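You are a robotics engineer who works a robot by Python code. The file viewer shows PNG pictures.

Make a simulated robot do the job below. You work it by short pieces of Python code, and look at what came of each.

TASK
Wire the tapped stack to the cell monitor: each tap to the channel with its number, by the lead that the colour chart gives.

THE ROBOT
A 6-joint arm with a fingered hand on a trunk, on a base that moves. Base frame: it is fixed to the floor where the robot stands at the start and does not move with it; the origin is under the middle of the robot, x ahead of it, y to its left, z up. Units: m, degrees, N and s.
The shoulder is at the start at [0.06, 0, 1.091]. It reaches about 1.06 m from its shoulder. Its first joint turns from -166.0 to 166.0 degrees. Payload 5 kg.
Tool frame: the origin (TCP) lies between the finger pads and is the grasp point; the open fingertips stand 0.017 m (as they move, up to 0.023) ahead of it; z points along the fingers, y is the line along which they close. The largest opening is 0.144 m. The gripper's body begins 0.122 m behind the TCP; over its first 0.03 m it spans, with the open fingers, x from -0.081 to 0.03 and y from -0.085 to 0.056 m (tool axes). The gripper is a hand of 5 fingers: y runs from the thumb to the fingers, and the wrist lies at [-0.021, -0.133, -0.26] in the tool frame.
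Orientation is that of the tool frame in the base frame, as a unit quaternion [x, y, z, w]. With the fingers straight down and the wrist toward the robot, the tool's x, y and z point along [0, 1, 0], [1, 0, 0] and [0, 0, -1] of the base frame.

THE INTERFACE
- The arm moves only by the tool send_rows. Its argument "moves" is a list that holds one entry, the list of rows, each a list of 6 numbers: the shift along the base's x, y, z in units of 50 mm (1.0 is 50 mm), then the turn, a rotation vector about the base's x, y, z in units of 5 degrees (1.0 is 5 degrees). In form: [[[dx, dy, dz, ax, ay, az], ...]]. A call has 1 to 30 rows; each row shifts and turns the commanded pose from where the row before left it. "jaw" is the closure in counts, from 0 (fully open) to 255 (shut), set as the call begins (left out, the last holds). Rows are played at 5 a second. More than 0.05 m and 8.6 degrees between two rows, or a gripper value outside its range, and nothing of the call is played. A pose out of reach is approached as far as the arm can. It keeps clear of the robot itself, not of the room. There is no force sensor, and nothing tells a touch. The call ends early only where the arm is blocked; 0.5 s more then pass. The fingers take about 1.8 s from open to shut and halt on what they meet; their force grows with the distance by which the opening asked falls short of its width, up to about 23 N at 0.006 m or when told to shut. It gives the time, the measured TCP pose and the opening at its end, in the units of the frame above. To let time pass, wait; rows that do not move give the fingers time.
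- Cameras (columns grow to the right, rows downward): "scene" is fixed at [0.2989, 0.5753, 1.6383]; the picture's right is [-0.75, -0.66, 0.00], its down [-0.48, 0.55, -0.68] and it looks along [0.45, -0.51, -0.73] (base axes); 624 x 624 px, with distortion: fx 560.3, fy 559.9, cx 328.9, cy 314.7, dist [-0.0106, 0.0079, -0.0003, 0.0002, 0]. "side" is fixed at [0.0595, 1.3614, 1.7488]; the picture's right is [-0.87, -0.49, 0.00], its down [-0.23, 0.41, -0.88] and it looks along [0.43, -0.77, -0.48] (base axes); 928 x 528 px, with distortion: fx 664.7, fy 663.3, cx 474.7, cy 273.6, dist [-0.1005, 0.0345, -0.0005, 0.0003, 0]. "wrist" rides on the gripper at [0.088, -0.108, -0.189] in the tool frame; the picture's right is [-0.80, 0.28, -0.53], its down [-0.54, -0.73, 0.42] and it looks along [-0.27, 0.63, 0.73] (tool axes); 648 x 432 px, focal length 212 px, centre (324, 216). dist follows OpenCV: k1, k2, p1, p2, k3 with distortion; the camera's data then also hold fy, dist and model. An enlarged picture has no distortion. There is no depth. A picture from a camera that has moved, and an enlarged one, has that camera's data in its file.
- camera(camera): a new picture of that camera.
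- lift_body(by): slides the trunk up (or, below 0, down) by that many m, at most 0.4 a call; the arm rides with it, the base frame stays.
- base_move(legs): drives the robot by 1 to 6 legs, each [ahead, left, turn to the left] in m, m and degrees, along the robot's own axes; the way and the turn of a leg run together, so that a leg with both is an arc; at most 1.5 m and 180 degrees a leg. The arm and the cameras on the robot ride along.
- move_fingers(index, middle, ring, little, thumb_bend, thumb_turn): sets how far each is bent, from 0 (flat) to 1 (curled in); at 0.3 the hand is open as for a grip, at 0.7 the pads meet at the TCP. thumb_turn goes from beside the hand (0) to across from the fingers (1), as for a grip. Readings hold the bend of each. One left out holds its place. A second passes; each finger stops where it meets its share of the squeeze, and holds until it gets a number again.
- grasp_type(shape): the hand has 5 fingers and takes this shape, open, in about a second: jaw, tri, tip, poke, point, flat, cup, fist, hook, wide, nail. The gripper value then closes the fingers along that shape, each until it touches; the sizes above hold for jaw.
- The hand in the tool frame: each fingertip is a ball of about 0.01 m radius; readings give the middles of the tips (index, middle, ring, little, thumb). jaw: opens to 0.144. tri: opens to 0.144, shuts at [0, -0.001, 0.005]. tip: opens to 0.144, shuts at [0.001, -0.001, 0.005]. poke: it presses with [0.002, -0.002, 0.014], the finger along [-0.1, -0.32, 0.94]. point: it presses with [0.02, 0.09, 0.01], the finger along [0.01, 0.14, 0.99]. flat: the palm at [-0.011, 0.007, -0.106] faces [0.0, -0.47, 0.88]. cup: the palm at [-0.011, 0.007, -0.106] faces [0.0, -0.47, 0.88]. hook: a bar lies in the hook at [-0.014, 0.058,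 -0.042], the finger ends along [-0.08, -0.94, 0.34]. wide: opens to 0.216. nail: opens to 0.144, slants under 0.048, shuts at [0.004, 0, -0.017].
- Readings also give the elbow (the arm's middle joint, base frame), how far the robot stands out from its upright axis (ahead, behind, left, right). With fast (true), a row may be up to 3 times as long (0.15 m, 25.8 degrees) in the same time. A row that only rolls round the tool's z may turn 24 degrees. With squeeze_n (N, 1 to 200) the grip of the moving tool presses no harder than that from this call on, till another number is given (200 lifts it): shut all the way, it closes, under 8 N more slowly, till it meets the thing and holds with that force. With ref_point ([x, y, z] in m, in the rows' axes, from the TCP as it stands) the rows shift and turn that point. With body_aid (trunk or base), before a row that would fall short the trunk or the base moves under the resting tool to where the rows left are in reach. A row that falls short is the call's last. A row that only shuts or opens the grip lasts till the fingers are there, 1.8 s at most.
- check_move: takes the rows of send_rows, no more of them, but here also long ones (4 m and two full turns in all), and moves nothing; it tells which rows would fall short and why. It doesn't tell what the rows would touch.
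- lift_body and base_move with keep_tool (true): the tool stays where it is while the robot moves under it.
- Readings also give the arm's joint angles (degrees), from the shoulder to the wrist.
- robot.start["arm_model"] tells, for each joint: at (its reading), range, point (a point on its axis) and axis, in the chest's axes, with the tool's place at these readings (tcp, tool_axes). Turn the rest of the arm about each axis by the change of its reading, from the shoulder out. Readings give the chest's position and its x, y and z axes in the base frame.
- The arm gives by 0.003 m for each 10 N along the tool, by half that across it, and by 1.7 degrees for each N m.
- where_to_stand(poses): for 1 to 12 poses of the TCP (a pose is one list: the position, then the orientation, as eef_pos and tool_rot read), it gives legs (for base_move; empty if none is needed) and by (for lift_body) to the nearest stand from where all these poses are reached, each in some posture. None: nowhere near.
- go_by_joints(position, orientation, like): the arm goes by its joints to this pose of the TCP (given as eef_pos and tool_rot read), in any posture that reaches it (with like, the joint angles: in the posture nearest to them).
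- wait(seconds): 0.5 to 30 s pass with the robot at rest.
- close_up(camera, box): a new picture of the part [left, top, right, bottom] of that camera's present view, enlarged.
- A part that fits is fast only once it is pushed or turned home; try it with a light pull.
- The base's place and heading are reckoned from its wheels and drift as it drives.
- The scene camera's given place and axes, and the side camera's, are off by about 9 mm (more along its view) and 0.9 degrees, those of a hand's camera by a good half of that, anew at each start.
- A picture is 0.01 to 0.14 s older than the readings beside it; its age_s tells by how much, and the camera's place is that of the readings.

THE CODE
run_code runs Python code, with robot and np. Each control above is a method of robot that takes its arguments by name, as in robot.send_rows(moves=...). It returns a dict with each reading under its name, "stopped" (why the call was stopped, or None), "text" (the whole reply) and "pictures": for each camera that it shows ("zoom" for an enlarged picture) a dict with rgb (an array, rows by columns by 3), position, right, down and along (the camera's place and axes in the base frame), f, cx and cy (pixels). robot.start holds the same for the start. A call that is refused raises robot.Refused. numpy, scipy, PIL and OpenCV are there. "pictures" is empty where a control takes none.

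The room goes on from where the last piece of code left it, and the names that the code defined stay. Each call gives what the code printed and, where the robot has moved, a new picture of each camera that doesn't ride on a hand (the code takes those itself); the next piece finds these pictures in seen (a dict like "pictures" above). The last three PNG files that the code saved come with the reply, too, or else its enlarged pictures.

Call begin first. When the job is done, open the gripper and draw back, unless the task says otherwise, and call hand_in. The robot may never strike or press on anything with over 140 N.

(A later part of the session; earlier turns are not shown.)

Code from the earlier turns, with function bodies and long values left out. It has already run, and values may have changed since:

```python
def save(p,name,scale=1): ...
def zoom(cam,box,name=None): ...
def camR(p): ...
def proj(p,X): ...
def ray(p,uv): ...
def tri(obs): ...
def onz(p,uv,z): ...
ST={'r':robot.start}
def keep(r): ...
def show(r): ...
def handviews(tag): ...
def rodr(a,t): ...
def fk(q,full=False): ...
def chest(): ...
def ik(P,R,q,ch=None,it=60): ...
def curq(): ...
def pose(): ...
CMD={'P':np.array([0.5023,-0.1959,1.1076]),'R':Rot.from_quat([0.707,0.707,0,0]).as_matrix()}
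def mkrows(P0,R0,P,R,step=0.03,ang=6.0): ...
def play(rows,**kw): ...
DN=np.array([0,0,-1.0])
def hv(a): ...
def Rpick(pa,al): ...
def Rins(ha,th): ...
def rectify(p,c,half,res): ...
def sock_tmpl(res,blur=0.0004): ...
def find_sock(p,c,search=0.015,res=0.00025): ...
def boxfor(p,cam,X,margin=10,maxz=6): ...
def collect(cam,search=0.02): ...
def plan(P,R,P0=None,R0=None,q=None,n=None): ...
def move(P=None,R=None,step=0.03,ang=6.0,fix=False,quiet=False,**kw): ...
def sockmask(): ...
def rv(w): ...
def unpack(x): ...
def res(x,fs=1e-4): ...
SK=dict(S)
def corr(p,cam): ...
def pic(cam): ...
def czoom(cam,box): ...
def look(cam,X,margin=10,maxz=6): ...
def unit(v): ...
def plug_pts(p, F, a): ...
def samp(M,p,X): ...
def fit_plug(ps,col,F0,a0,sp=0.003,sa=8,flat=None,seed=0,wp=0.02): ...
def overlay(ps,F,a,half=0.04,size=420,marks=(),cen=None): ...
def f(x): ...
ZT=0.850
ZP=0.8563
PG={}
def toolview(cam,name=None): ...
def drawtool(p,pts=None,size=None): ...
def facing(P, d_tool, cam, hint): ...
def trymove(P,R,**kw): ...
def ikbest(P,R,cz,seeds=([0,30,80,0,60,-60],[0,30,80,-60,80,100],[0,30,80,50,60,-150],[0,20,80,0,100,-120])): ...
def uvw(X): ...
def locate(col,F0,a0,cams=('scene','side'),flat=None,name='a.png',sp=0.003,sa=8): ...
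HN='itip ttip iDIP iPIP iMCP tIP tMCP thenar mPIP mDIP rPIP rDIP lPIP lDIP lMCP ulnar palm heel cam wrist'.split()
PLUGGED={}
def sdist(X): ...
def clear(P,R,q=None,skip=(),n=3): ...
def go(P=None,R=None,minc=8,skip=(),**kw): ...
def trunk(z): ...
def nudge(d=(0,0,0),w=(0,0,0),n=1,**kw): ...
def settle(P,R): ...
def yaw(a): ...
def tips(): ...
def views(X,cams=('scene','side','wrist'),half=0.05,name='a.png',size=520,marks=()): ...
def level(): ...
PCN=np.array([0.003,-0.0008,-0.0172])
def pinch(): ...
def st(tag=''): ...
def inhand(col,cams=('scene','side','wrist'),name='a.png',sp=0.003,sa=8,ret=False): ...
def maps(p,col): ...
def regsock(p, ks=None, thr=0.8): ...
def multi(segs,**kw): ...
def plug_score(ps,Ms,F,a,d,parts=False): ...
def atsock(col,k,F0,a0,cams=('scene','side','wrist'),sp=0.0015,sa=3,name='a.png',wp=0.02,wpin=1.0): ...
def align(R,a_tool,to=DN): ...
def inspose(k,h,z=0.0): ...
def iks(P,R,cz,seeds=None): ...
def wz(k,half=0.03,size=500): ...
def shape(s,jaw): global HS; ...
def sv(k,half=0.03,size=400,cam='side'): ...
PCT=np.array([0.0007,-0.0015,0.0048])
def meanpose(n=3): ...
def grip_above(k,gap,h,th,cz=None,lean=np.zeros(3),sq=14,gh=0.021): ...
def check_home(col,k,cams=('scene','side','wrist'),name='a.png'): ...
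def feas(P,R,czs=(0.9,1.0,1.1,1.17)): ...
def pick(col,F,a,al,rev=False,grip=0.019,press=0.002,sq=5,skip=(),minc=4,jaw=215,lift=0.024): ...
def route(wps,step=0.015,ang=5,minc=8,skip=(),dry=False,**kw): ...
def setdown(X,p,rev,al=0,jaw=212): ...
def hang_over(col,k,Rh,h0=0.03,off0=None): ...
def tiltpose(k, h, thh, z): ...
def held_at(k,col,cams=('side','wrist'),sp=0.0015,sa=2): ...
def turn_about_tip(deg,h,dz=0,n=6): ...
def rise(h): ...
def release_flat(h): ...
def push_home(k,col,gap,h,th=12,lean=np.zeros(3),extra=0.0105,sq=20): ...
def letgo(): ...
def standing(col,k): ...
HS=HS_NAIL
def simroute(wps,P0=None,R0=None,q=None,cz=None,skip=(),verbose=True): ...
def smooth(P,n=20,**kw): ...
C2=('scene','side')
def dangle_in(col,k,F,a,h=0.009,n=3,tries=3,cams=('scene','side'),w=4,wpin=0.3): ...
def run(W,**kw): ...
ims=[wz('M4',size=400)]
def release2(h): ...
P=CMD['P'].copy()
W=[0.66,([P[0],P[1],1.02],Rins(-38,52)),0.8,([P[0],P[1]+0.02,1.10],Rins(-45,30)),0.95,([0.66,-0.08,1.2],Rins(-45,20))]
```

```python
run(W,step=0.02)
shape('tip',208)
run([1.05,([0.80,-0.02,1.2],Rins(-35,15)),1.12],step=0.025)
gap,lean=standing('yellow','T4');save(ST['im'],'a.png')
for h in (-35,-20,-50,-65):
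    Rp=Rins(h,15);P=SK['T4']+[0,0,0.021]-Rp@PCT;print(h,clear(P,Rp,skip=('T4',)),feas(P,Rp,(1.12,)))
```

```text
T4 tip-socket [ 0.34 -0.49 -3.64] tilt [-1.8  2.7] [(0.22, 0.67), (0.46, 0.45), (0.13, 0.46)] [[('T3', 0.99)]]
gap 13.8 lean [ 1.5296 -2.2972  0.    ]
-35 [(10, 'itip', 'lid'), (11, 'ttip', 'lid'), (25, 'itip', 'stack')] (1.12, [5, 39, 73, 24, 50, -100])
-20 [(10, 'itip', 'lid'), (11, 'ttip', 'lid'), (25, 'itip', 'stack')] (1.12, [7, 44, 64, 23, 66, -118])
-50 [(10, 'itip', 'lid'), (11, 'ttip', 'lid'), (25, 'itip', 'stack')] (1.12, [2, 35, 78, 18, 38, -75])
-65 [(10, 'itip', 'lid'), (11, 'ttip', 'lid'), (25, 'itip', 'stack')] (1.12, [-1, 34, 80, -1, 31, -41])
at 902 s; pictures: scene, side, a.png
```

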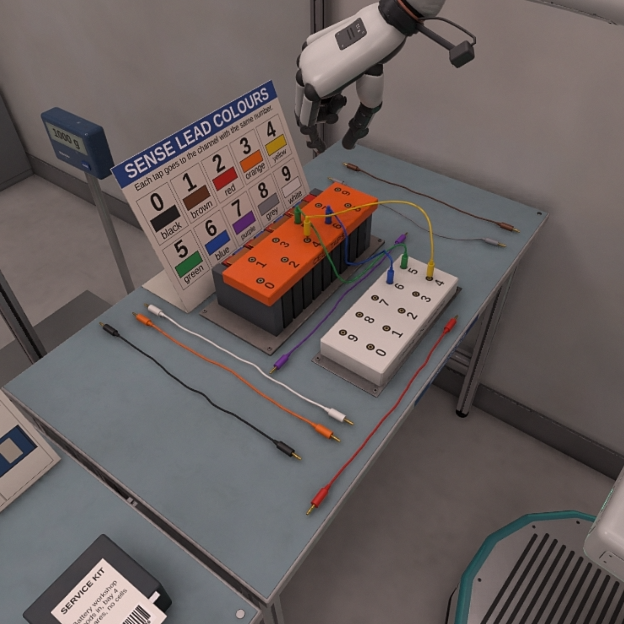

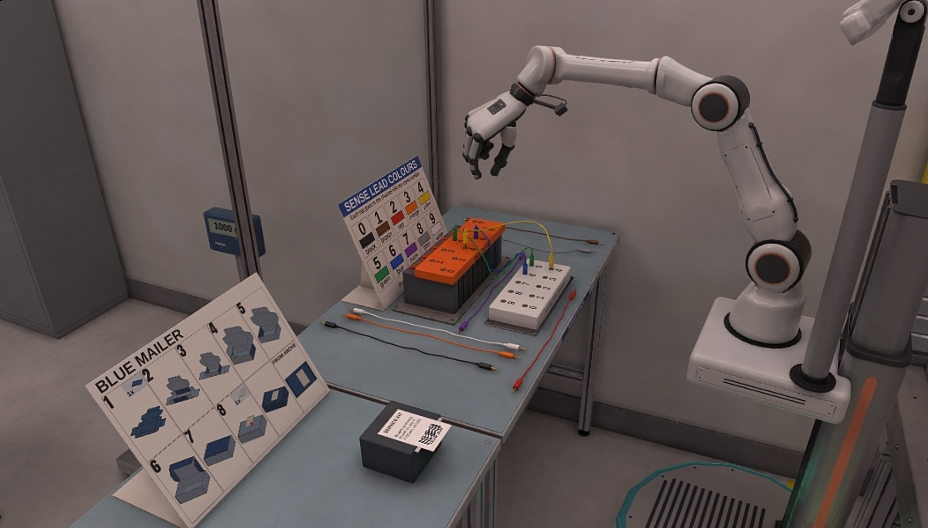

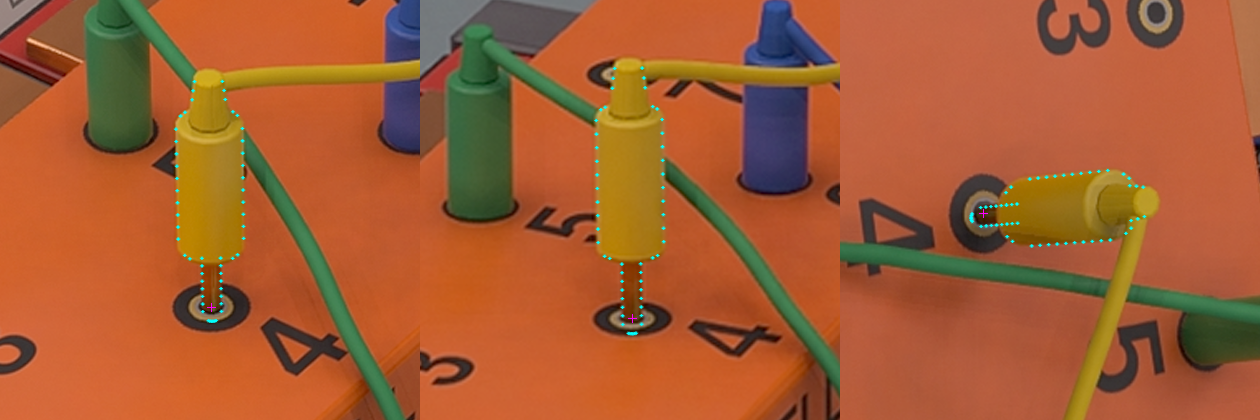

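```python
for h in (-90,-105,-120,-140):
  for th in (0,12):
    Rp=Rins(h,th);P=SK['T4']+[0,0,0.021]-Rp@PCT;print(h,th,clear(P,Rp,skip=('T4','lid','stack')),feas(P,Rp,(1.12,1.05)))
print([(n,HS[i].round(3).tolist()) for i,n in enumerate(HN)])
```

```text
-90 0 [(18, 'mPIP', 'T5'), (23, 'iDIP', 'T5'), (24, 'rPIP', 'T5')] (1.12, [0, 35, 78, -10, 35, -8])
-90 12 [(25, 'mPIP', 'T5'), (26, 'iDIP', 'T5'), (27, 'itip', 'T5')] (1.12, [-5, 36, 77, -34, 38, 8])
-105 0 [(18, 'mPIP', 'T5'), (18, 'iDIP', 'T5'), (22, 'iPIP', 'T5')] (1.12, [-3, 35, 78, -31, 39, 23])
-105 12 [(20, 'iDIP', 'T5'), (21, 'mPIP', 'T5'), (25, 'itip', 'T5')] (1.12, [-8, 39, 72, -48, 50, 27])
-120 0 [(15, 'iDIP', 'T5'), (19, 'iPIP', 'T5'), (22, 'mPIP', 'T5')] (1.12, [-6, 37, 75, -45, 49, 44])
-120 12 [(16, 'iDIP', 'T5'), (19, 'iPIP', 'T5'), (22, 'mPIP', 'T5')] (1.12, [-10, 43, 64, -57, 65, 37])
-140 0 [(17, 'iDIP', 'T5'), (20, 'iPIP', 'T5'), (24, 'mPIP', 'T6')] (1.12, [-9, 42, 66, -57, 67, 59])
-140 12 [(15, 'iDIP', 'T5'), (16, 'iPIP', 'T5'), (25, 'itip', 'T5')] (1.12, [-12, 53, 48, -65, 88, 42])
[('itip', [0.001, 0.017, 0.006, 0.01]), ('ttip', [0.0, -0.018, 0.004, 0.01]), ('iDIP', [0.003, 0.028, -0.015, 0.011]), ('iPIP', [0.005, 0.04, -0.04, 0.012]), ('iMCP', [0.012, 0.043, -0.11, 0.016]), ('tIP', [0.0, -0.033, -0.024, 0.013]), ('tMCP', [0.003, -0.05, -0.06, 0.017]), ('thenar', [0.008, -0.045, -0.1, 0.026]), ('mPIP', [-0.016, 0.041, -0.042, 0.013]), ('mDIP', [-0.013, 0.012, -0.045, 0.012]), ('rPIP', [-0.039, 0.038, -0.048, 0.013]), ('rDIP', [-0.037, 0.008, -0.055, 0.012]), ('lPIP', [-0.062, 0.03, -0.068, 0.012]), ('lDIP', [-0.058, 0.005, -0.068, 0.012]), ('lMCP', [-0.065, 0.03, -0.12, 0.017]), ('ulnar', [-0.055, -0.01, -0.14, 0.027]), ('palm', [0.008, 0.0, -0.135, 0.024]), ('heel', [-0.02, -0.06, -0.175, 0.04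]), ('cam', [0.088, -0.111, -0.195, 0.022]), ('wrist', [-0.021, -0.133, -0.26, 0.055])]
at 902 s; pictures: none, as the robot has not moved
```

```python
route([([0.84,-0.02,1.15],Rins(-105,10))],step=0.025,ang=6)
push_home('T4','yellow',gap,-105,10,lean)
```

```text
open pinch [ 0.8626 -0.0202  1.0134] h 163.2 163.7 w 0.0254 [0.0002, 0.0222, 0.0047] [-0.0006, -0.024, 0.0042] cmd-meas [ 0.4 -0.6 -0.2] [ 0.1  0.2 -0.1]
closed pinch [ 0.8644 -0.0195  1.0132] h 162.4 163.9 w 0.0111 [0.0018, 0.0145, 0.0049] [-0.0001, -0.0135, 0.0036] cmd-meas [ 0.2 -0.6  0.1] [ 0.1  0.2 -0.1]
 pinch [ 0.8634 -0.0189  1.0103] h 159.6 160.9 w 0.0111 [0.0018, 0.0145, 0.0049] [-0.0001, -0.0135, 0.0036] cmd-meas [ 0.6 -0.1 -4.9] [-0.   0.6 -0.1]
 pinch [ 0.8615 -0.0189  1.004 ] h 153.7 154.4 w 0.0099 [0.001, 0.0128, 0.0045] [-0.0001, -0.0135, 0.0036] cmd-meas [  1.6  -0.3 -10.9] [0.1 0.8 0. ]
 pinch [ 0.8614 -0.017   0.998 ] h 146.8 149.2 w 0.0104 [0.0022, 0.0116, 0.0052] [-0.0007, -0.0148, 0.003] cmd-meas [ 0.5 -1.6 -9. ] [ 0.2  0.7 -0.1]
pinch went down 15.2 of 13.8
at 917 s; pictures: scene, side, a.png
```

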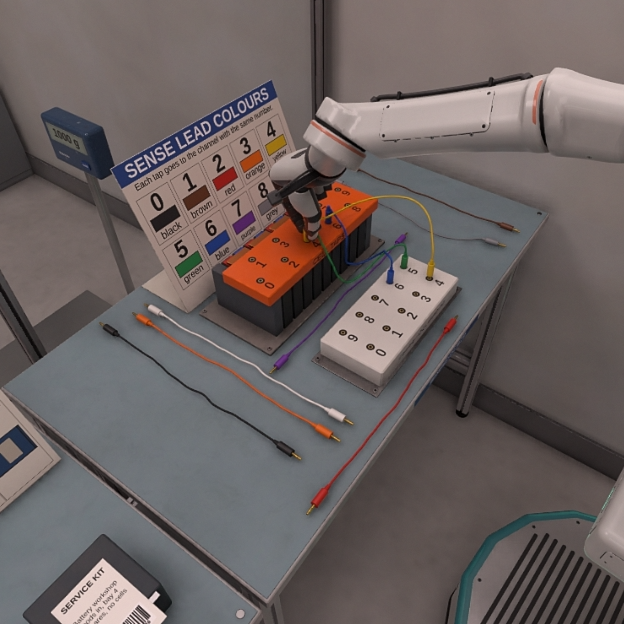

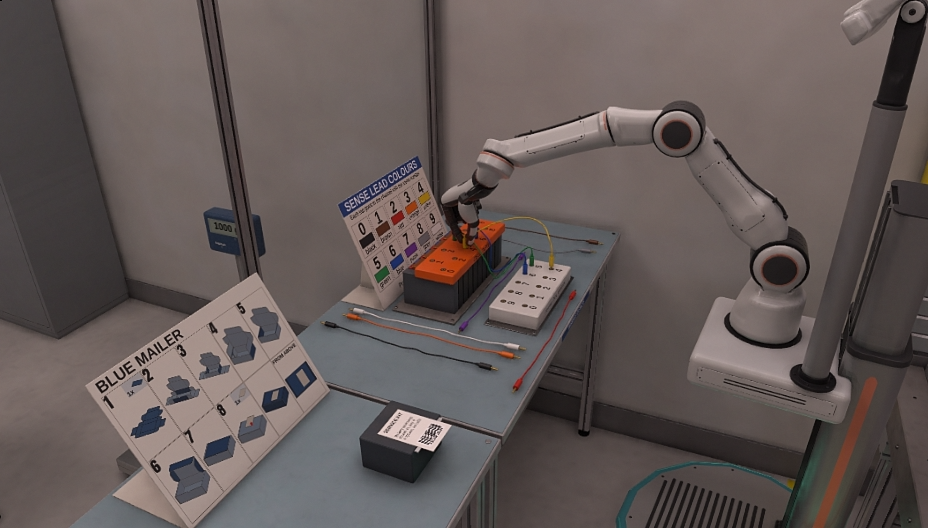

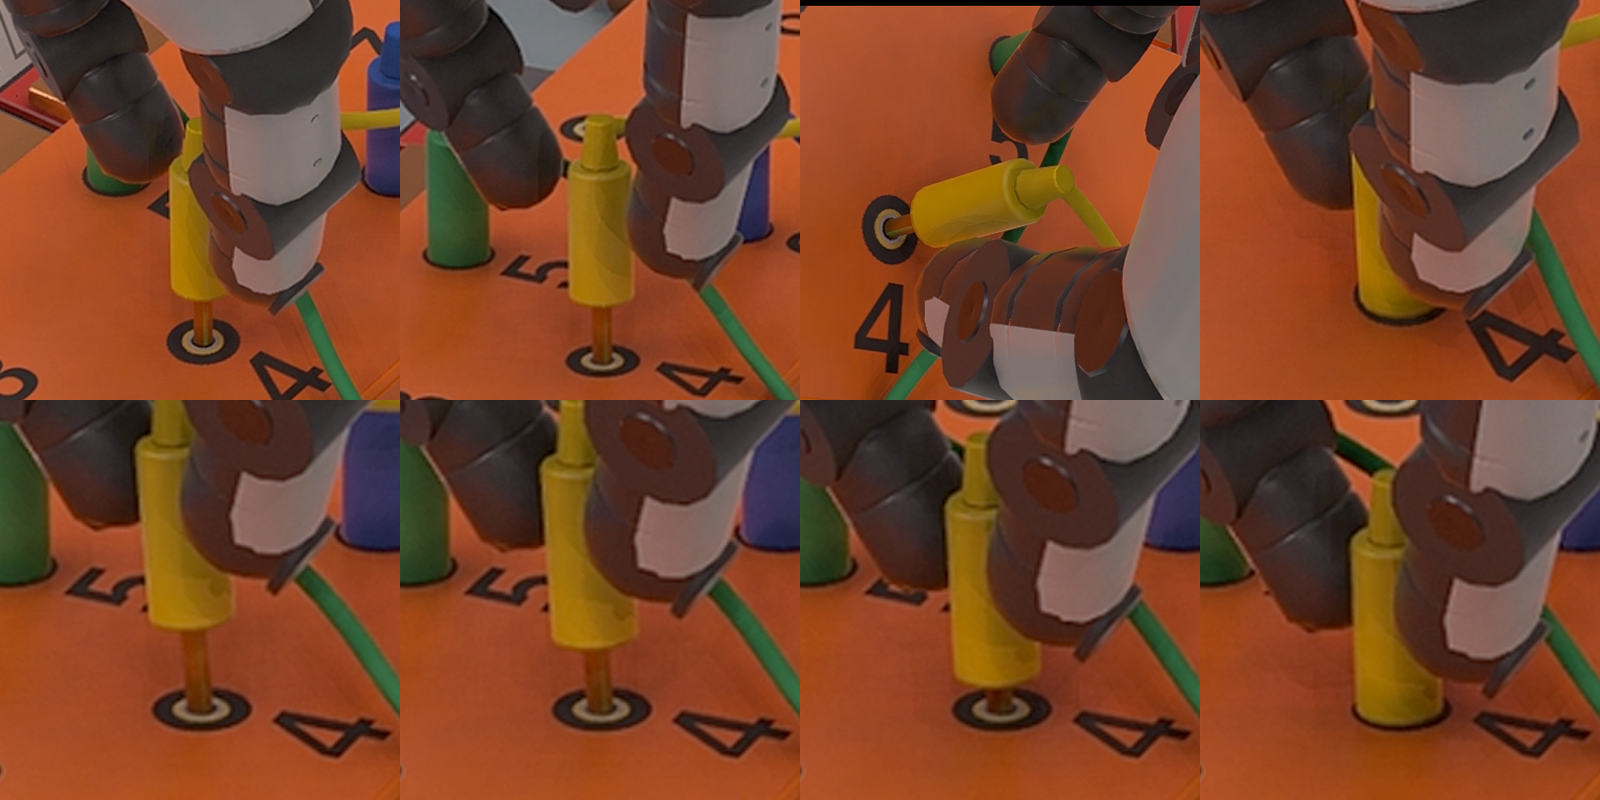

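```python
letgo()
route([([0.78,-0.06,1.18],Rpick(50,10))],step=0.025)
check_home('yellow','T4');PLUGGED['T4']='yellow'
run([([0.70,-0.13,1.16],Rpick(40,15)),1.0],step=0.025)
FA,aA=atsock('yellow','M4',SK['M4']+[0,0,0.0095],DN,sp=0.002,sa=3,wpin=0,name='b.png');gap=(FA-SK['M4'])[2];print(gap)
for p in (37,50,25):
  for al in (10,20):
    Rp=Rpick(p,al);P=SK['M4']+[0,0,0.021]-Rp@PCT;print(p,al,clear(P,Rp,skip=('M4',)),feas(P,Rp,(1.0,0.95)))
```

```text
T4 tip-socket [  0.28  -0.13 -17.45] tilt [-0.2 -0.1] [(0.04, 0.52), (0.03, 0.37), (0.02, 0.46)] [[('T2', 0.98), ('T3', 0.99), ('T7', 0.92)]]
T4 GAP 0.1 mm
M4 tip-socket [-0.31  0.83 -7.83] tilt [-2.4  1.8] [(0.24, 0.93), (0.32, 0.84), (0.31, 0.71)] [[('M3', 0.98)]]
0.009641681010520764
37 10 [(10, 'itip', 'monitor'), (11, 'ttip', 'monitor'), (30, 'iDIP', 'monitor')] (1.0, [7, 5, 116, -49, 37, 69])
37 20 [(10, 'itip', 'monitor'), (11, 'ttip', 'monitor'), (29, 'iDIP', 'monitor')] (1.0, [11, 1, 123, -42, 23, 73])
50 10 [(10, 'itip', 'monitor'), (11, 'ttip', 'monitor'), (29, 'iDIP', 'M5')] (1.0, [11, 4, 117, -32, 28, 45])
50 20 [(10, 'itip', 'monitor'), (11, 'ttip', 'monitor'), (29, 'iDIP', 'monitor')] (1.0, [17, 2, 122, -3, 17, 25])
25 10 [(10, 'itip', 'monitor'), (11, 'ttip', 'monitor'), (30, 'iDIP', 'monitor')] (1.0, [4, 7, 114, -57, 48, 82])
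25 20 [(10, 'itip', 'monitor'), (11, 'ttip', 'monitor'), (29, 'iDIP', 'monitor')] (1.0, [6, 2, 121, -58, 34, 95])
at 928 s; pictures: scene, side, a.png, b.png
```

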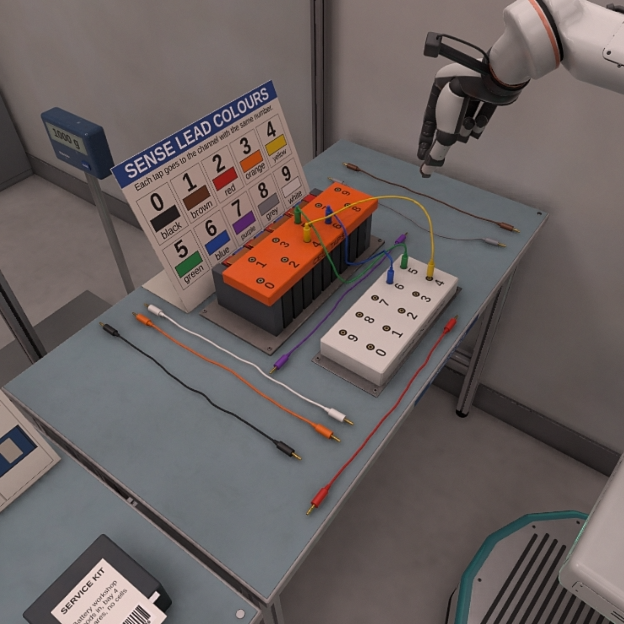

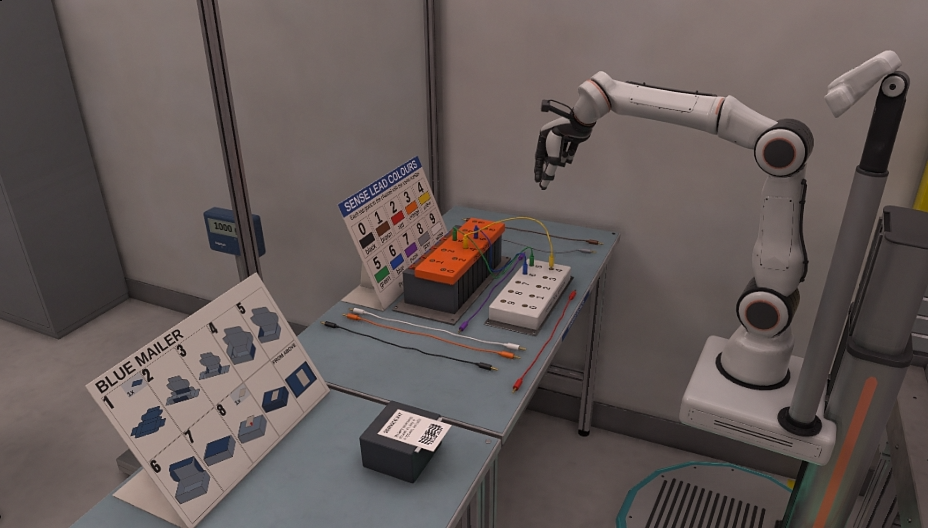

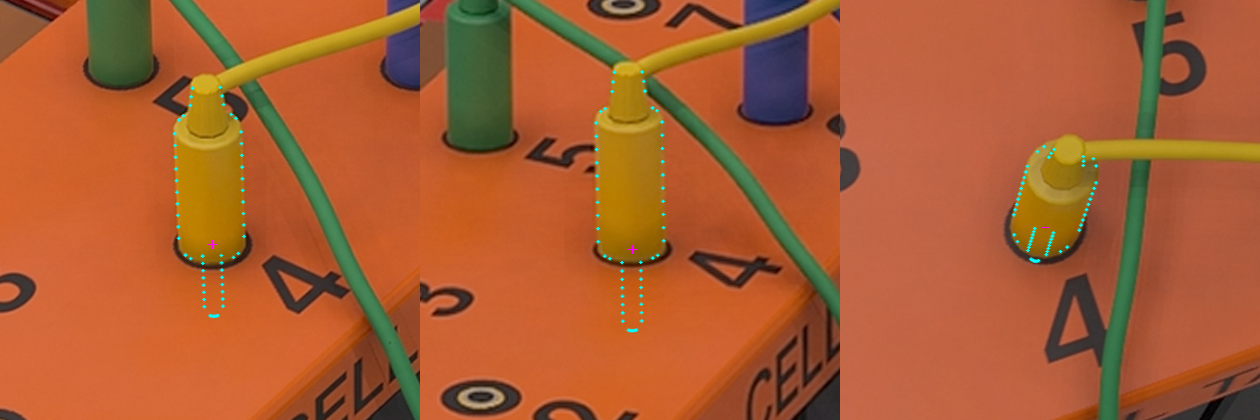

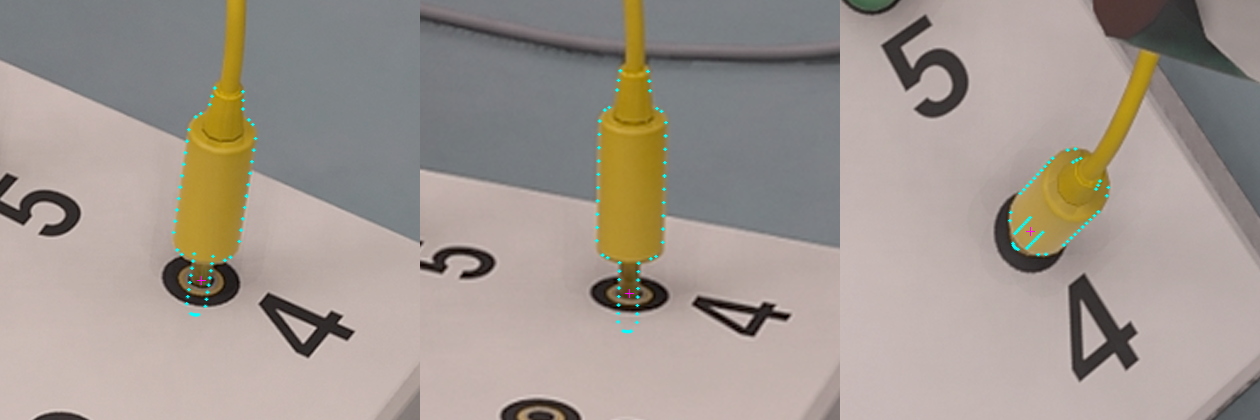

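```python
def grip_above(k,gap,h,th,cz=None,lean=np.zeros(3),sq=14,gh=0.021,back=0.0):
    Rp=Rins(h,th);G=SK[k]+[0,0,gap+gh]+lean;P=G-Rp@PCT
    if back:
        b=back*hv(h)
        route([(P+b+[0,0,0.12],Rp),(P+b+[0,0,0.035],Rp),(P+[0,0,0.015],Rp)],step=0.02,skip=(k,),minc=3,jaw=208)
    else:
        go(P+[0,0,0.075],Rp,jaw=208,skip=(k,));go(P+[0,0,0.02],Rp,skip=(k,),minc=3)
    d=meanpose(4);go(P-d,Rp,step=0.006,skip=(k,),minc=-1);st('open')
    v=views(G,name=None,half=0.04,size=400)
    nudge(n=2,jaw=255,squeeze_n=sq);st('closed');return v
def push_home(k,col,gap,h,th=12,lean=np.zeros(3),extra=0.0105,sq=20,back=0.0):
    v=grip_above(k,gap,h,th,lean=lean,sq=14,back=back);z0=pinch()[2];ims=[sv(k)];c0=CMD['P'][2]
    w=ST['r']['gripper_width']
    if not 0.008<w<0.0135: save(v,'a.png');raise RuntimeError('odd grip %.4f'%w)
    if gap>0.007: nudge(np.r_[-lean[:2],-(gap-0.006)],n=5);st()
    nudge(n=1,jaw=255,squeeze_n=sq);ims.append(sv(k))
    rest=gap+extra-(c0-CMD['P'][2]);nudge([0,0,-(rest-0.004)],n=7);st();ims.append(sv(k));nudge([0,0,-0.004],n=3);st();ims.append(sv(k))
    print('pinch went down %.1f of %.1f'%((z0-pinch()[2])*1e3,gap*1e3))
    save(np.vstack([np.hstack([v,sv(k,cam='scene')]),np.hstack(ims)]),'a.png')
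lean=(FA-0.021*aA-SK['M4'])*[1,1,0]*0.5
push_home('M4','yellow',gap,25-180,-12,lean,back=0.04)
```

```text
open pinch [ 0.6716 -0.1621  0.9256] h 75.1 76.2 w 0.0267 [0.0014, 0.0226, 0.0059] [-0.0002, -0.0239, 0.0045] cmd-meas [ 0.1 -1.8  0.6] [-0.1  0.1 -0.1]
closed pinch [ 0.6715 -0.1607  0.9259] h 75.2 76.5 w 0.0093 [0.0022, 0.0117, 0.0059] [0.0002, -0.0159, 0.0041] cmd-meas [ 0.1 -1.7  0.7] [-0.1  0.1 -0.1]
 pinch [ 0.6701 -0.1626  0.9235] h 72.8 74.1 w 0.0084 [0.0022, 0.0117, 0.0059] [0.0002, -0.0159, 0.0041] cmd-meas [ 0.9  0.3 -0.6] [ 0.1  0.1 -0.1]
 pinch [ 0.6702 -0.1632  0.9167] h 65.7 67.6 w 0.0072 [0.0022, 0.0117, 0.0059] [0.0006, -0.0149, 0.0036] cmd-meas [ 1.2  0.6 -6. ] [ 0.   0.4 -0.2]
 pinch [ 0.6701 -0.1614  0.9162] h 65.9 66.5 w 0.009 [0.003, 0.01, 0.005] [-0.0008, -0.0158, 0.0035] cmd-meas [ 0.4 -0.2 -9.1] [-0.   0.6 -0.2]
pinch went down 9.7 of 9.6
at 940 s; pictures: scene, side, a.png
```

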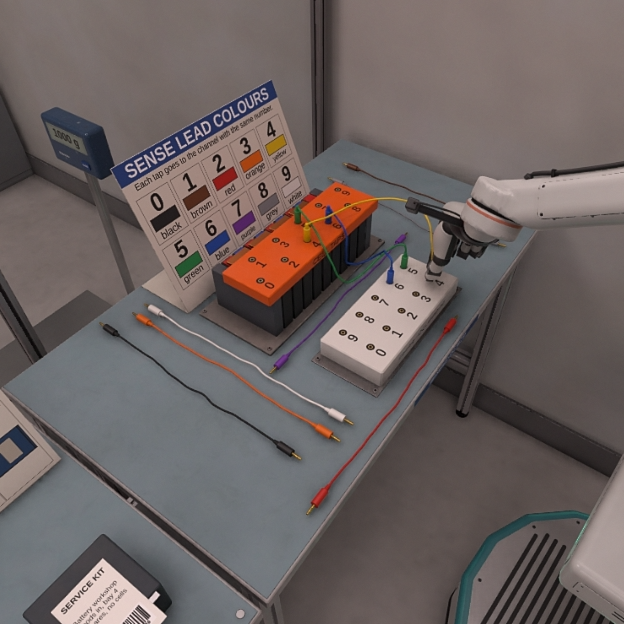

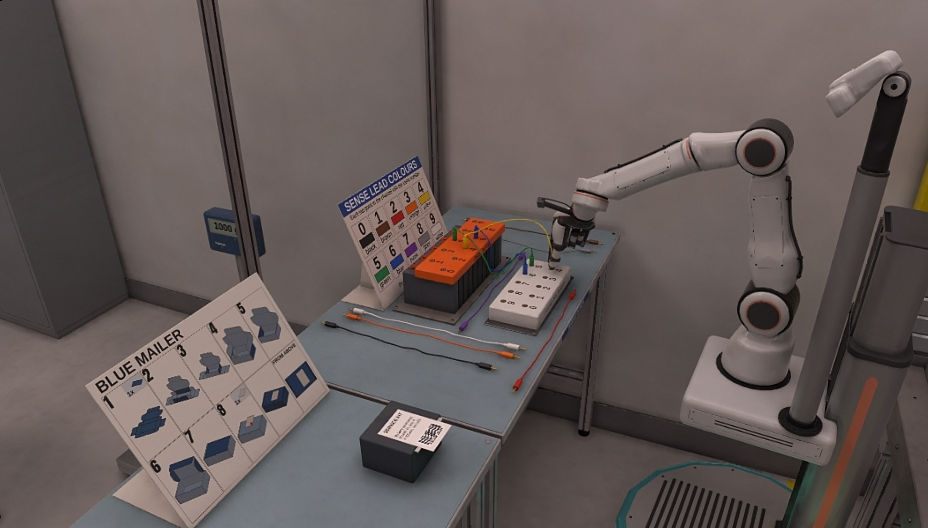

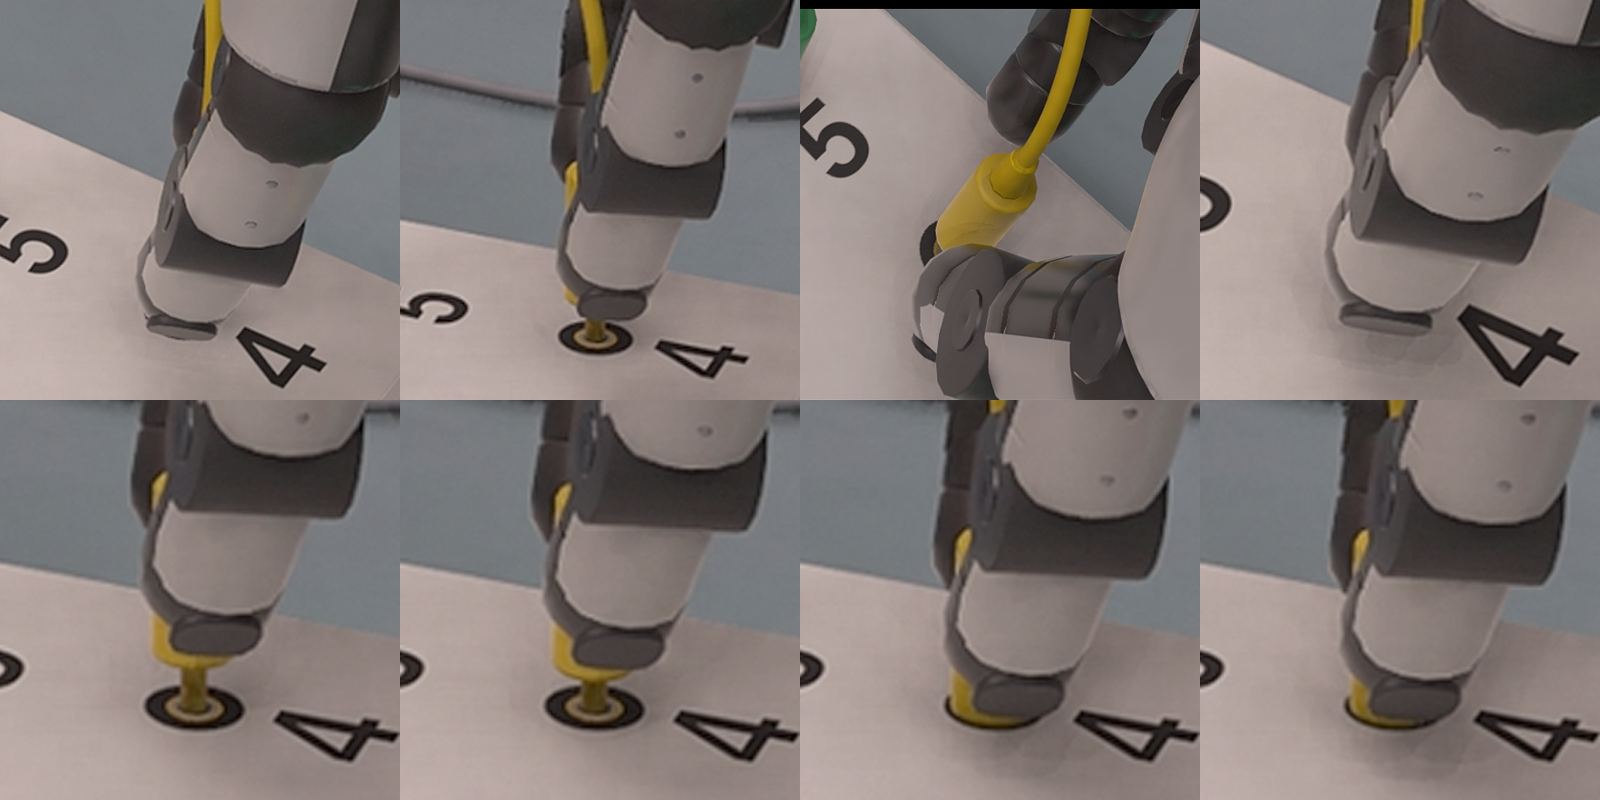

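```python
def letgo(back=None):
    d=pose()[0][2]-CMD['P'][2];nudge([0,0,float(np.clip(d,0.004,0.012))],n=3);nudge(n=1,jaw=255,squeeze_n=3);nudge([0,0,0.002],n=2);nudge(n=1,jaw=210,squeeze_n=200)
    if back is None: nudge([0,0,0.065],n=4)
    else: nudge([0,0,0.015],n=2);nudge(back+[0,0,0.025],n=3);nudge([0,0,0.09],n=4)
letgo(0.04*hv(205))
route([([0.64,-0.24,1.14],Rpick(20,10))],step=0.025)
check_home('yellow','M4');PLUGGED['M4']='yellow'
_=views(np.array([0.79,-0.1,0.9]),cams=C2,half=0.3,name='b.png',size=800)
```

```text
M4 tip-socket [ -0.09  -0.07 -17.92] tilt [-1.2  0.9] [(0.04, 0.91), (0.01, 0.81), (0.2, 0.65)] [[]]
M4 GAP -0.4 mm
at 950 s; pictures: scene, side, a.png, b.png
```

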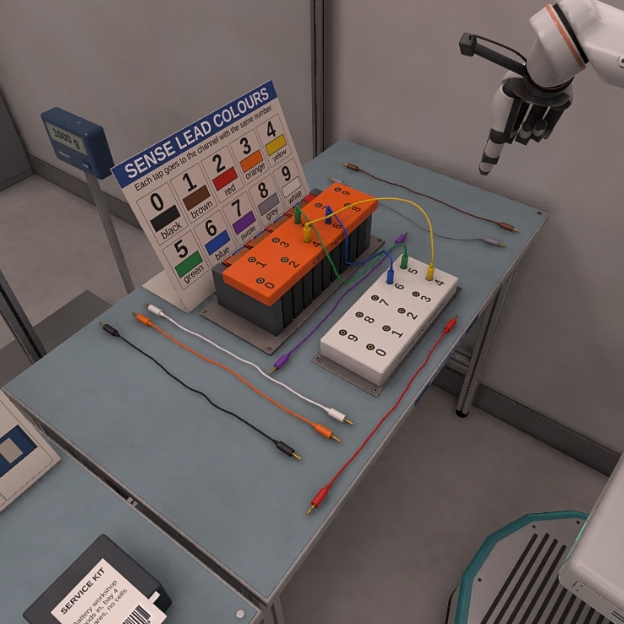

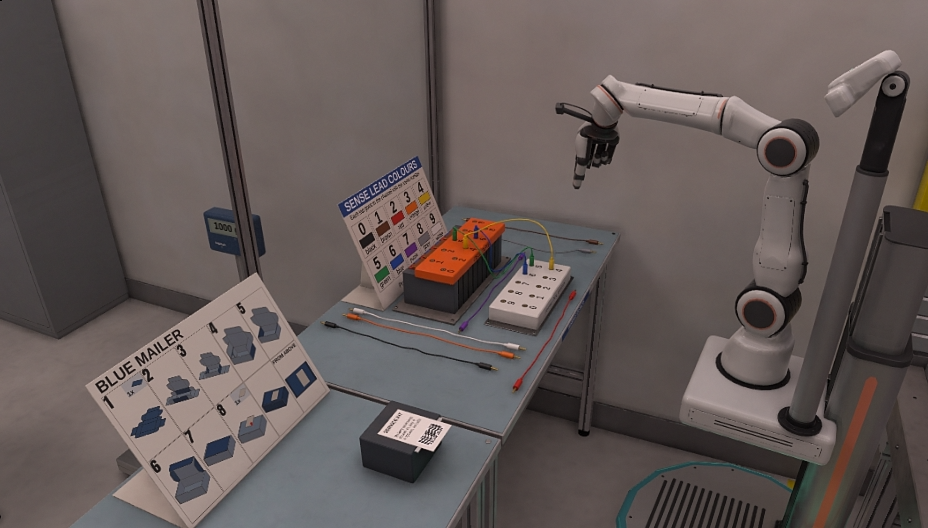

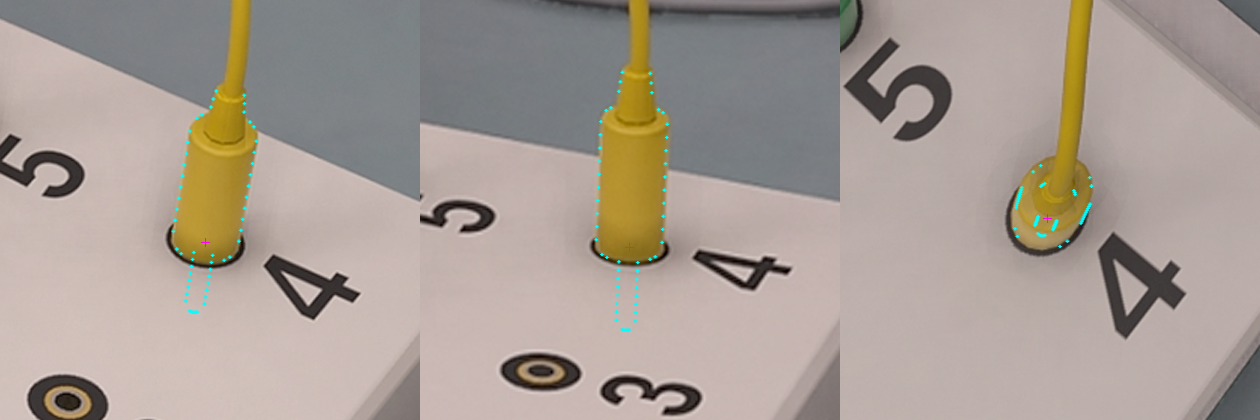

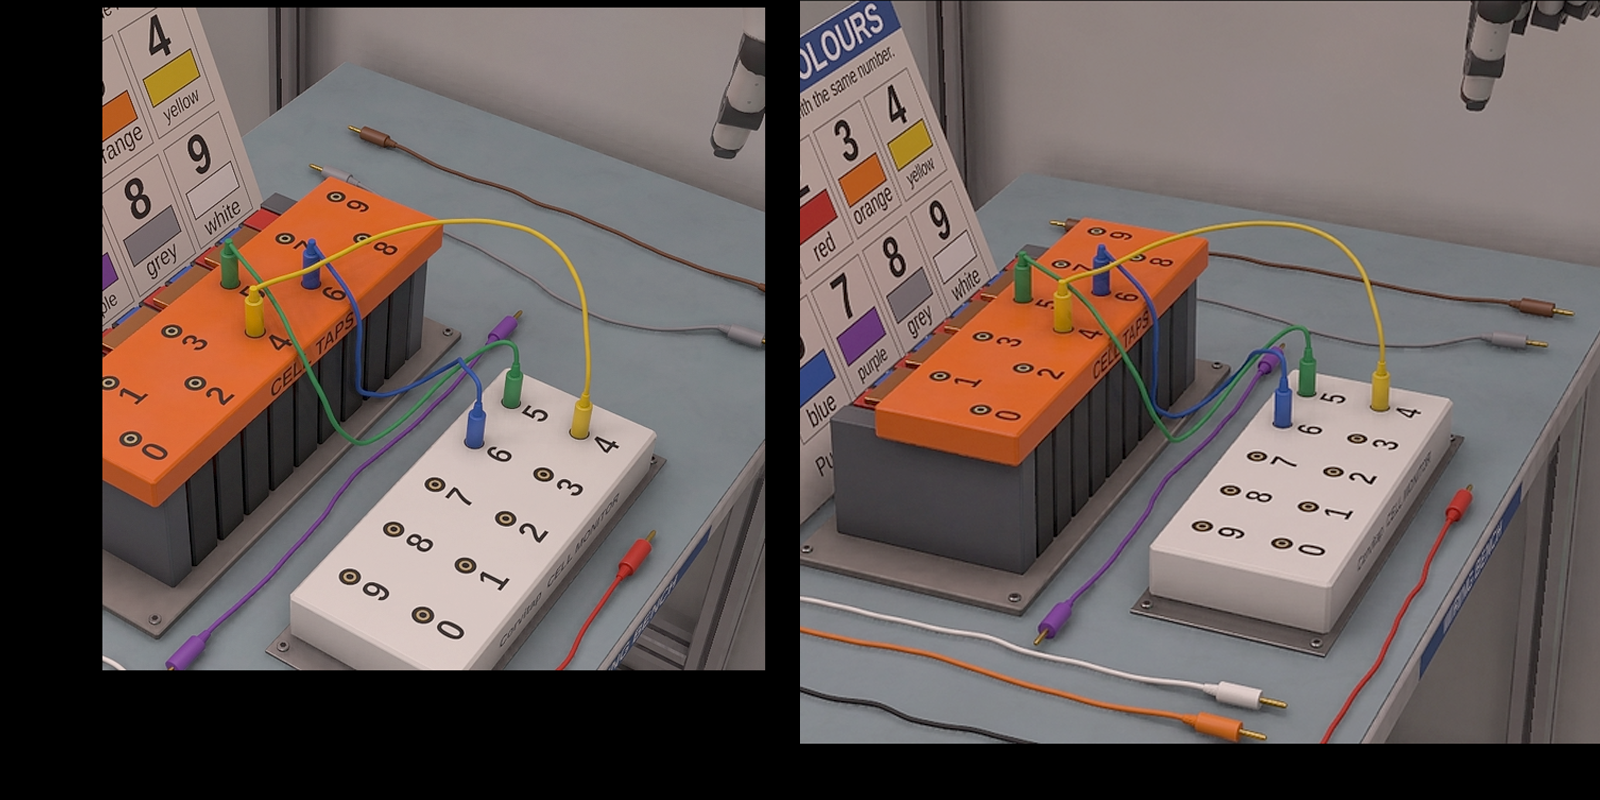

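```python
Fp,ap=locate('purple',PG['purple',1][0],PG['purple',1][1],name='a.png')
Fq,aq=locate('purple',np.array([0.766,0.172,ZP]),hv(95),name='b.png')
for rev in (False,True):
  for al in (-20,-10,0,15,31):
    R_=Rpick(yaw(ap)+(180 if rev else 0),al);G=Fp-0.019*ap;G[2]=ZT+0.012;P=G-R_@PCN
    print(rev,al,clear(P,R_,skip=('table',),n=2),feas(P,R_))
```

```text
purple F [ 0.8105 -0.2791  0.8558] yaw -84.7 elev 0.6 [(0.67, 0.7), (0.36, 0.6)]
purple F [0.7659 0.1721 0.8571] yaw 95.0 elev -0.8 [(0.95, 0.97), (0.77, 0.81)]
False -20 [(18, 'ulnar', 'lid'), (36, 'lDIP', 'lid')] None
False -10 [(3, 'ulnar', 'lid'), (24, 'ulnar', 'stack')] None
False 0 [(-2, 'ulnar', 'lid'), (7, 'heel', 'lid')] None
False 15 [(-9, 'heel', 'lid'), (-3, 'ulnar', 'lid')] None
False 31 [(-32, 'heel', 'lid'), (-17, 'heel', 'stack')] None
True -20 [(-4, 'iMCP', 'lid'), (0, 'iMCP', 'stack')] (0.9, [17, 27, 82, -13, 34, -34])
True -10 [(4, 'iMCP', 'lid'), (14, 'palm', 'lid')] (0.9, [20, 29, 78, 2, 42, -47])
True 0 [(19, 'iMCP', 'lid'), (27, 'palm', 'lid')] (0.9, [24, 33, 73, 11, 51, -55])
True 15 [(44, 'iMCP', 'lid'), (47, 'iDIP', 'stack')] (0.9, [28, 39, 64, 20, 66, -62])
True 31 [(44, 'itip', 'stack'), (46, 'iDIP', 'stack')] (0.9, [32, 48, 55, 25, 81, -65])
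at 950 s; pictures: a.png, b.png
```

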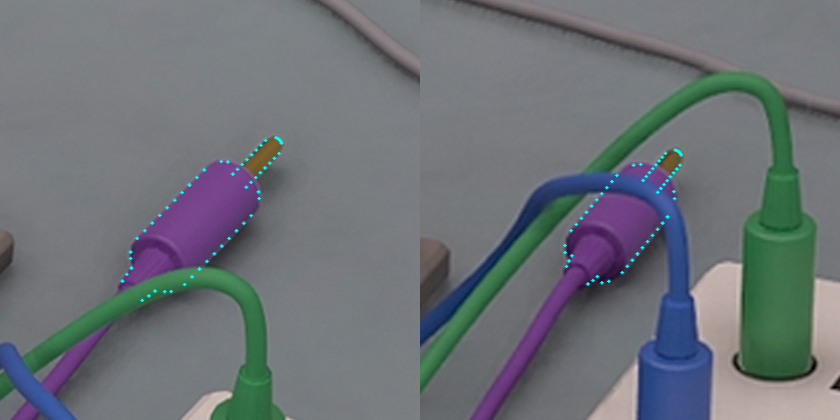

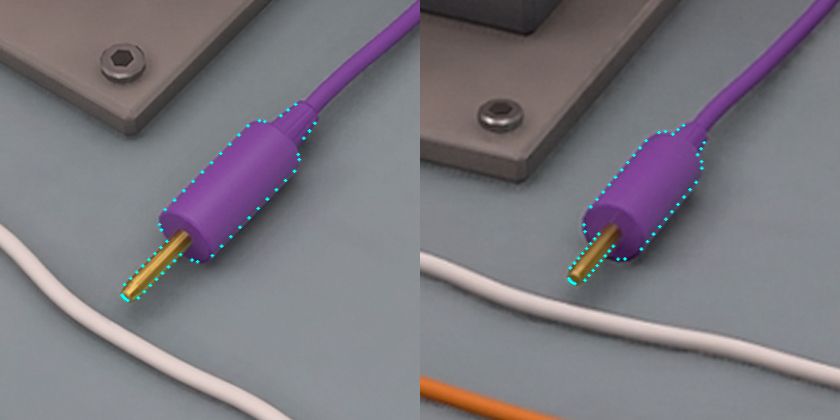

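```python
run([([0.74,-0.34,1.14],Rpick(85,8))],step=0.025,ang=6)
shape('nail',215)
Fp,ap=locate('purple',Fp,ap,cams=('scene','side','wrist'),sp=0.002,sa=4,name='b.png')
pick('purple',Fp,ap,8,rev=True,grip=0.016)
```

```text
purple F [ 0.8099 -0.2779  0.8568] yaw -84.6 elev 0.6 [(0.65, 0.68), (0.36, 0.6), (0.95, 0.81)]
clear [(34, 'iMCP', 'lid'), (42, 'palm', 'lid')]
down pinch [ 0.8102 -0.2618  0.8601] h 9.6 10.6 w 0.022 [0.0035, 0.0222, -0.0167] [0.0031, -0.0236, -0.0179] cmd-meas [-1.  -0.6  1.5] [0.  0.2 0.1]
shut pinch [ 0.8075 -0.261   0.8598] h 8.0 11.6 w 0.0097 [0.0051, 0.0133, -0.0148] [0.0036, -0.02, -0.0188] cmd-meas [-1.1 -0.5  1.4] [0.  0.2 0.1]
up pinch [ 0.8069 -0.263   0.8851] h 34.0 36.2 w 0.0037 [0.0049, 0.0096, -0.0151] [0.0028, -0.0177, -0.0177] cmd-meas [-1.1  1.  -0.3] [0.  0.2 0.1]
inhand F [-13.1  -3.8 -13.9] theta -99.4 side 2.4 grip at -16.1 off [ 0.9  0.3 -5.6] w 0.0037 [(0.59, 0.59), (0.09, 0.5), (0.6, 0.73)]
at 968 s; pictures: scene, side, b.png, a.png
```

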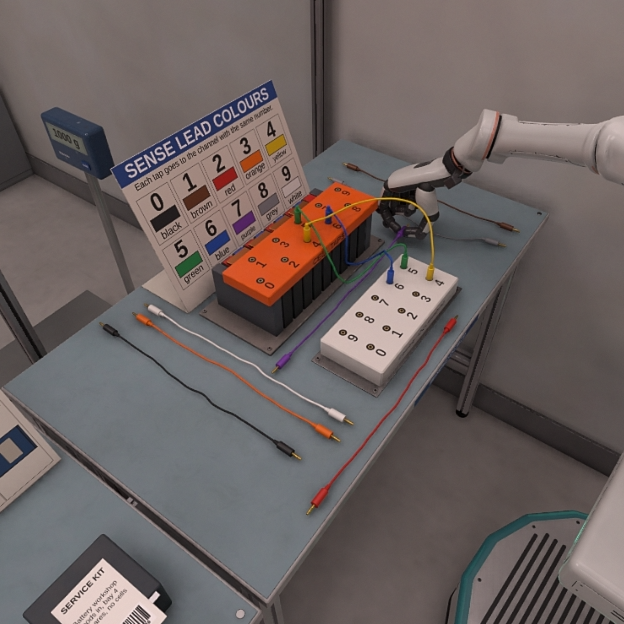

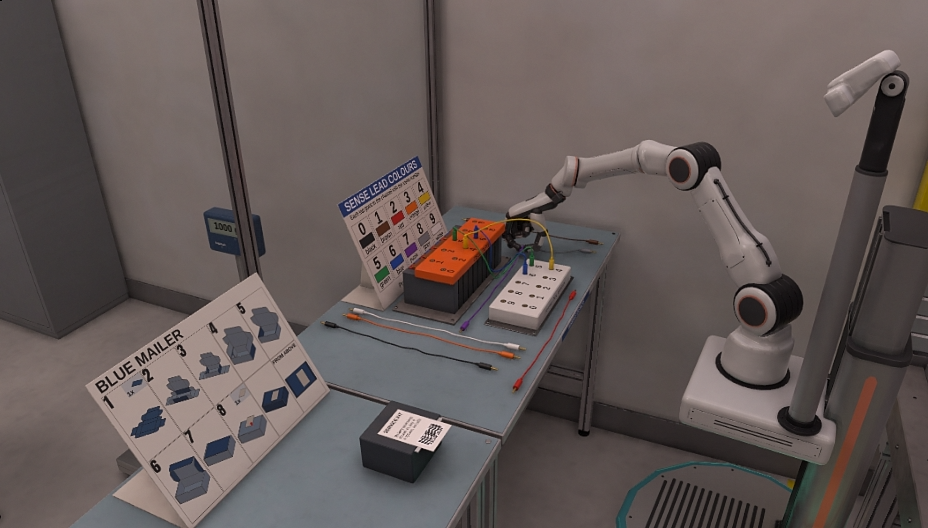

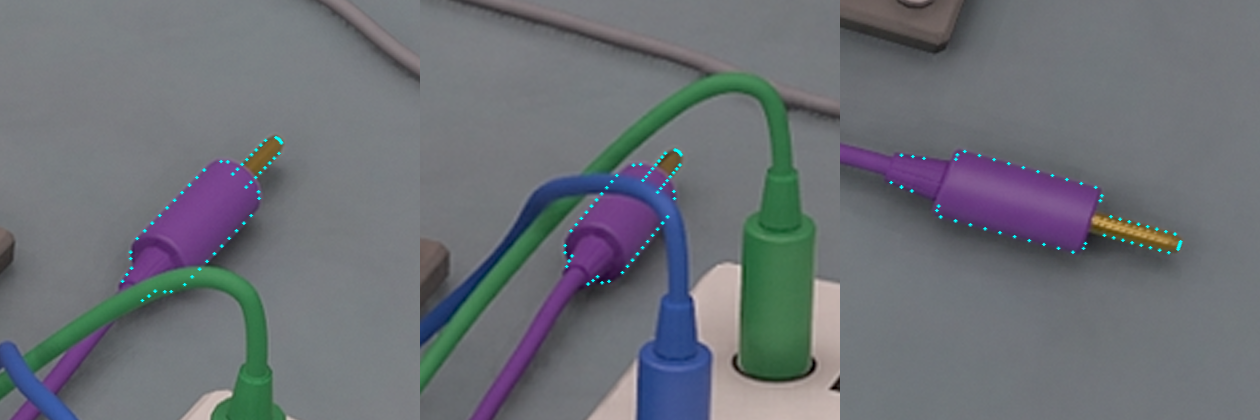

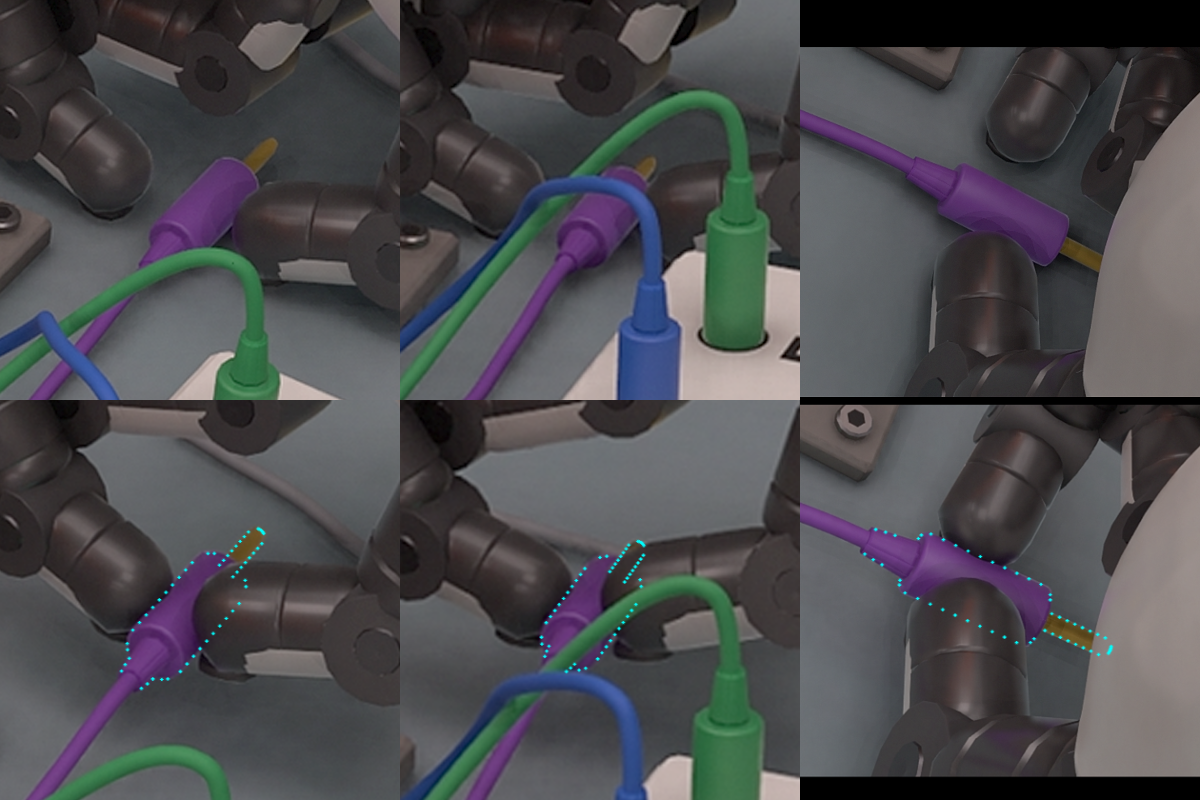

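```python
R1=Rpick(95,0)
W=[([0.815,-0.36,0.89],Rpick(95,5)),([0.82,-0.49,0.93],R1),([0.82,-0.49,1.02],Rpick(95,-10))]
route(W,dry=True);route(W,step=0.012);st()
_=views(np.array([0.79,-0.2,0.9]),cams=C2,half=0.25,name='b.png',size=800)
```

```text
[ 0.815 -0.36   0.89 ] [ 33.  47.  58.  17.  60. -67.] (30, 'itip', 'table')
PLAN BAD [ 0.82 -0.49  0.93] [([34, 50, 51, 14, 64, -68], True), ([36, 54, 42, 11, 69, -69], True), ([38, 61, 28, 6, 76, -70], True), ([39, 66, 19, 4, 81, -71], False)]
Traceback (most recent call last):
  File "code121", line 3, in <module>
    route(W,dry=True);route(W,step=0.012);st()
    ~~~~~^^^^^^^^^^^^
  File "code64", line 7, in route
    if not all(x[3] for x in o) or max(x[4] for x in o)>30 or min(x[2][1] for x in o)<-24.5: print('PLAN BAD',P,[(x[2].round().astype(int).tolist(),x[3]) for x in o]);raise RuntimeError('plan')
                                                                                                                                                                       ^^^^^^^^^^^^^^^^^^^^^^^^^^
RuntimeError: plan
at 968 s; pictures: none, as the robot has not moved
```

```python
for W in ([([0.81,-0.34,0.89],Rpick(95,5)),0.9,([0.79,-0.49,0.93],Rpick(90,0)),([0.78,-0.49,1.02],Rpick(80,-5)),([0.76,-0.49,1.10],Rpick(80,-5)),([0.70,-0.44,1.0],Rpick(110,0)),([0.72,-0.39,0.94],Rpick(140,0)),([0.82,-0.39,0.88],Rpick(155,0))],):
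    simroute(W)
```

```text
[ 0.81 -0.34  0.89] [ 31.  44.  63.  18.  57. -66.] True step 4 minJ5 52 (30, 'itip', 'table')
trunk 0.9 [ 31.  42.  52.   9.  70. -62.] True
[ 0.79 -0.49  0.93] [ 40.  58.  19.  -2.  88. -66.] False step 15 minJ5 72 (42, 'lMCP', 'wall')
[ 0.78 -0.49  1.02] [ 38.  51.  19. -13.  88. -54.] False step 3 minJ5 88 (44, 'lMCP', 'wall')
[ 0.76 -0.49  1.1 ] [ 39.  45.  19. -14.  94. -55.] False step 1 minJ5 90 (51, 'lMCP', 'wall')
[ 0.7  -0.44  1.  ] [ 44.  44.  32.   0. 104. -93.] False step 13 minJ5 96 (60, 'lMCP', 'wall')
[ 0.72 -0.39  0.94] [  40.   64.    6.  -10.  133. -126.] False step 8 minJ5 107 (69, 'wrist', 'wall')
[ 0.82 -0.39  0.88] [  35.   70.    6.   -6.  127. -133.] False step 1 minJ5 127 (35, 'itip', 'table')
at 968 s; pictures: none, as the robot has not moved
```

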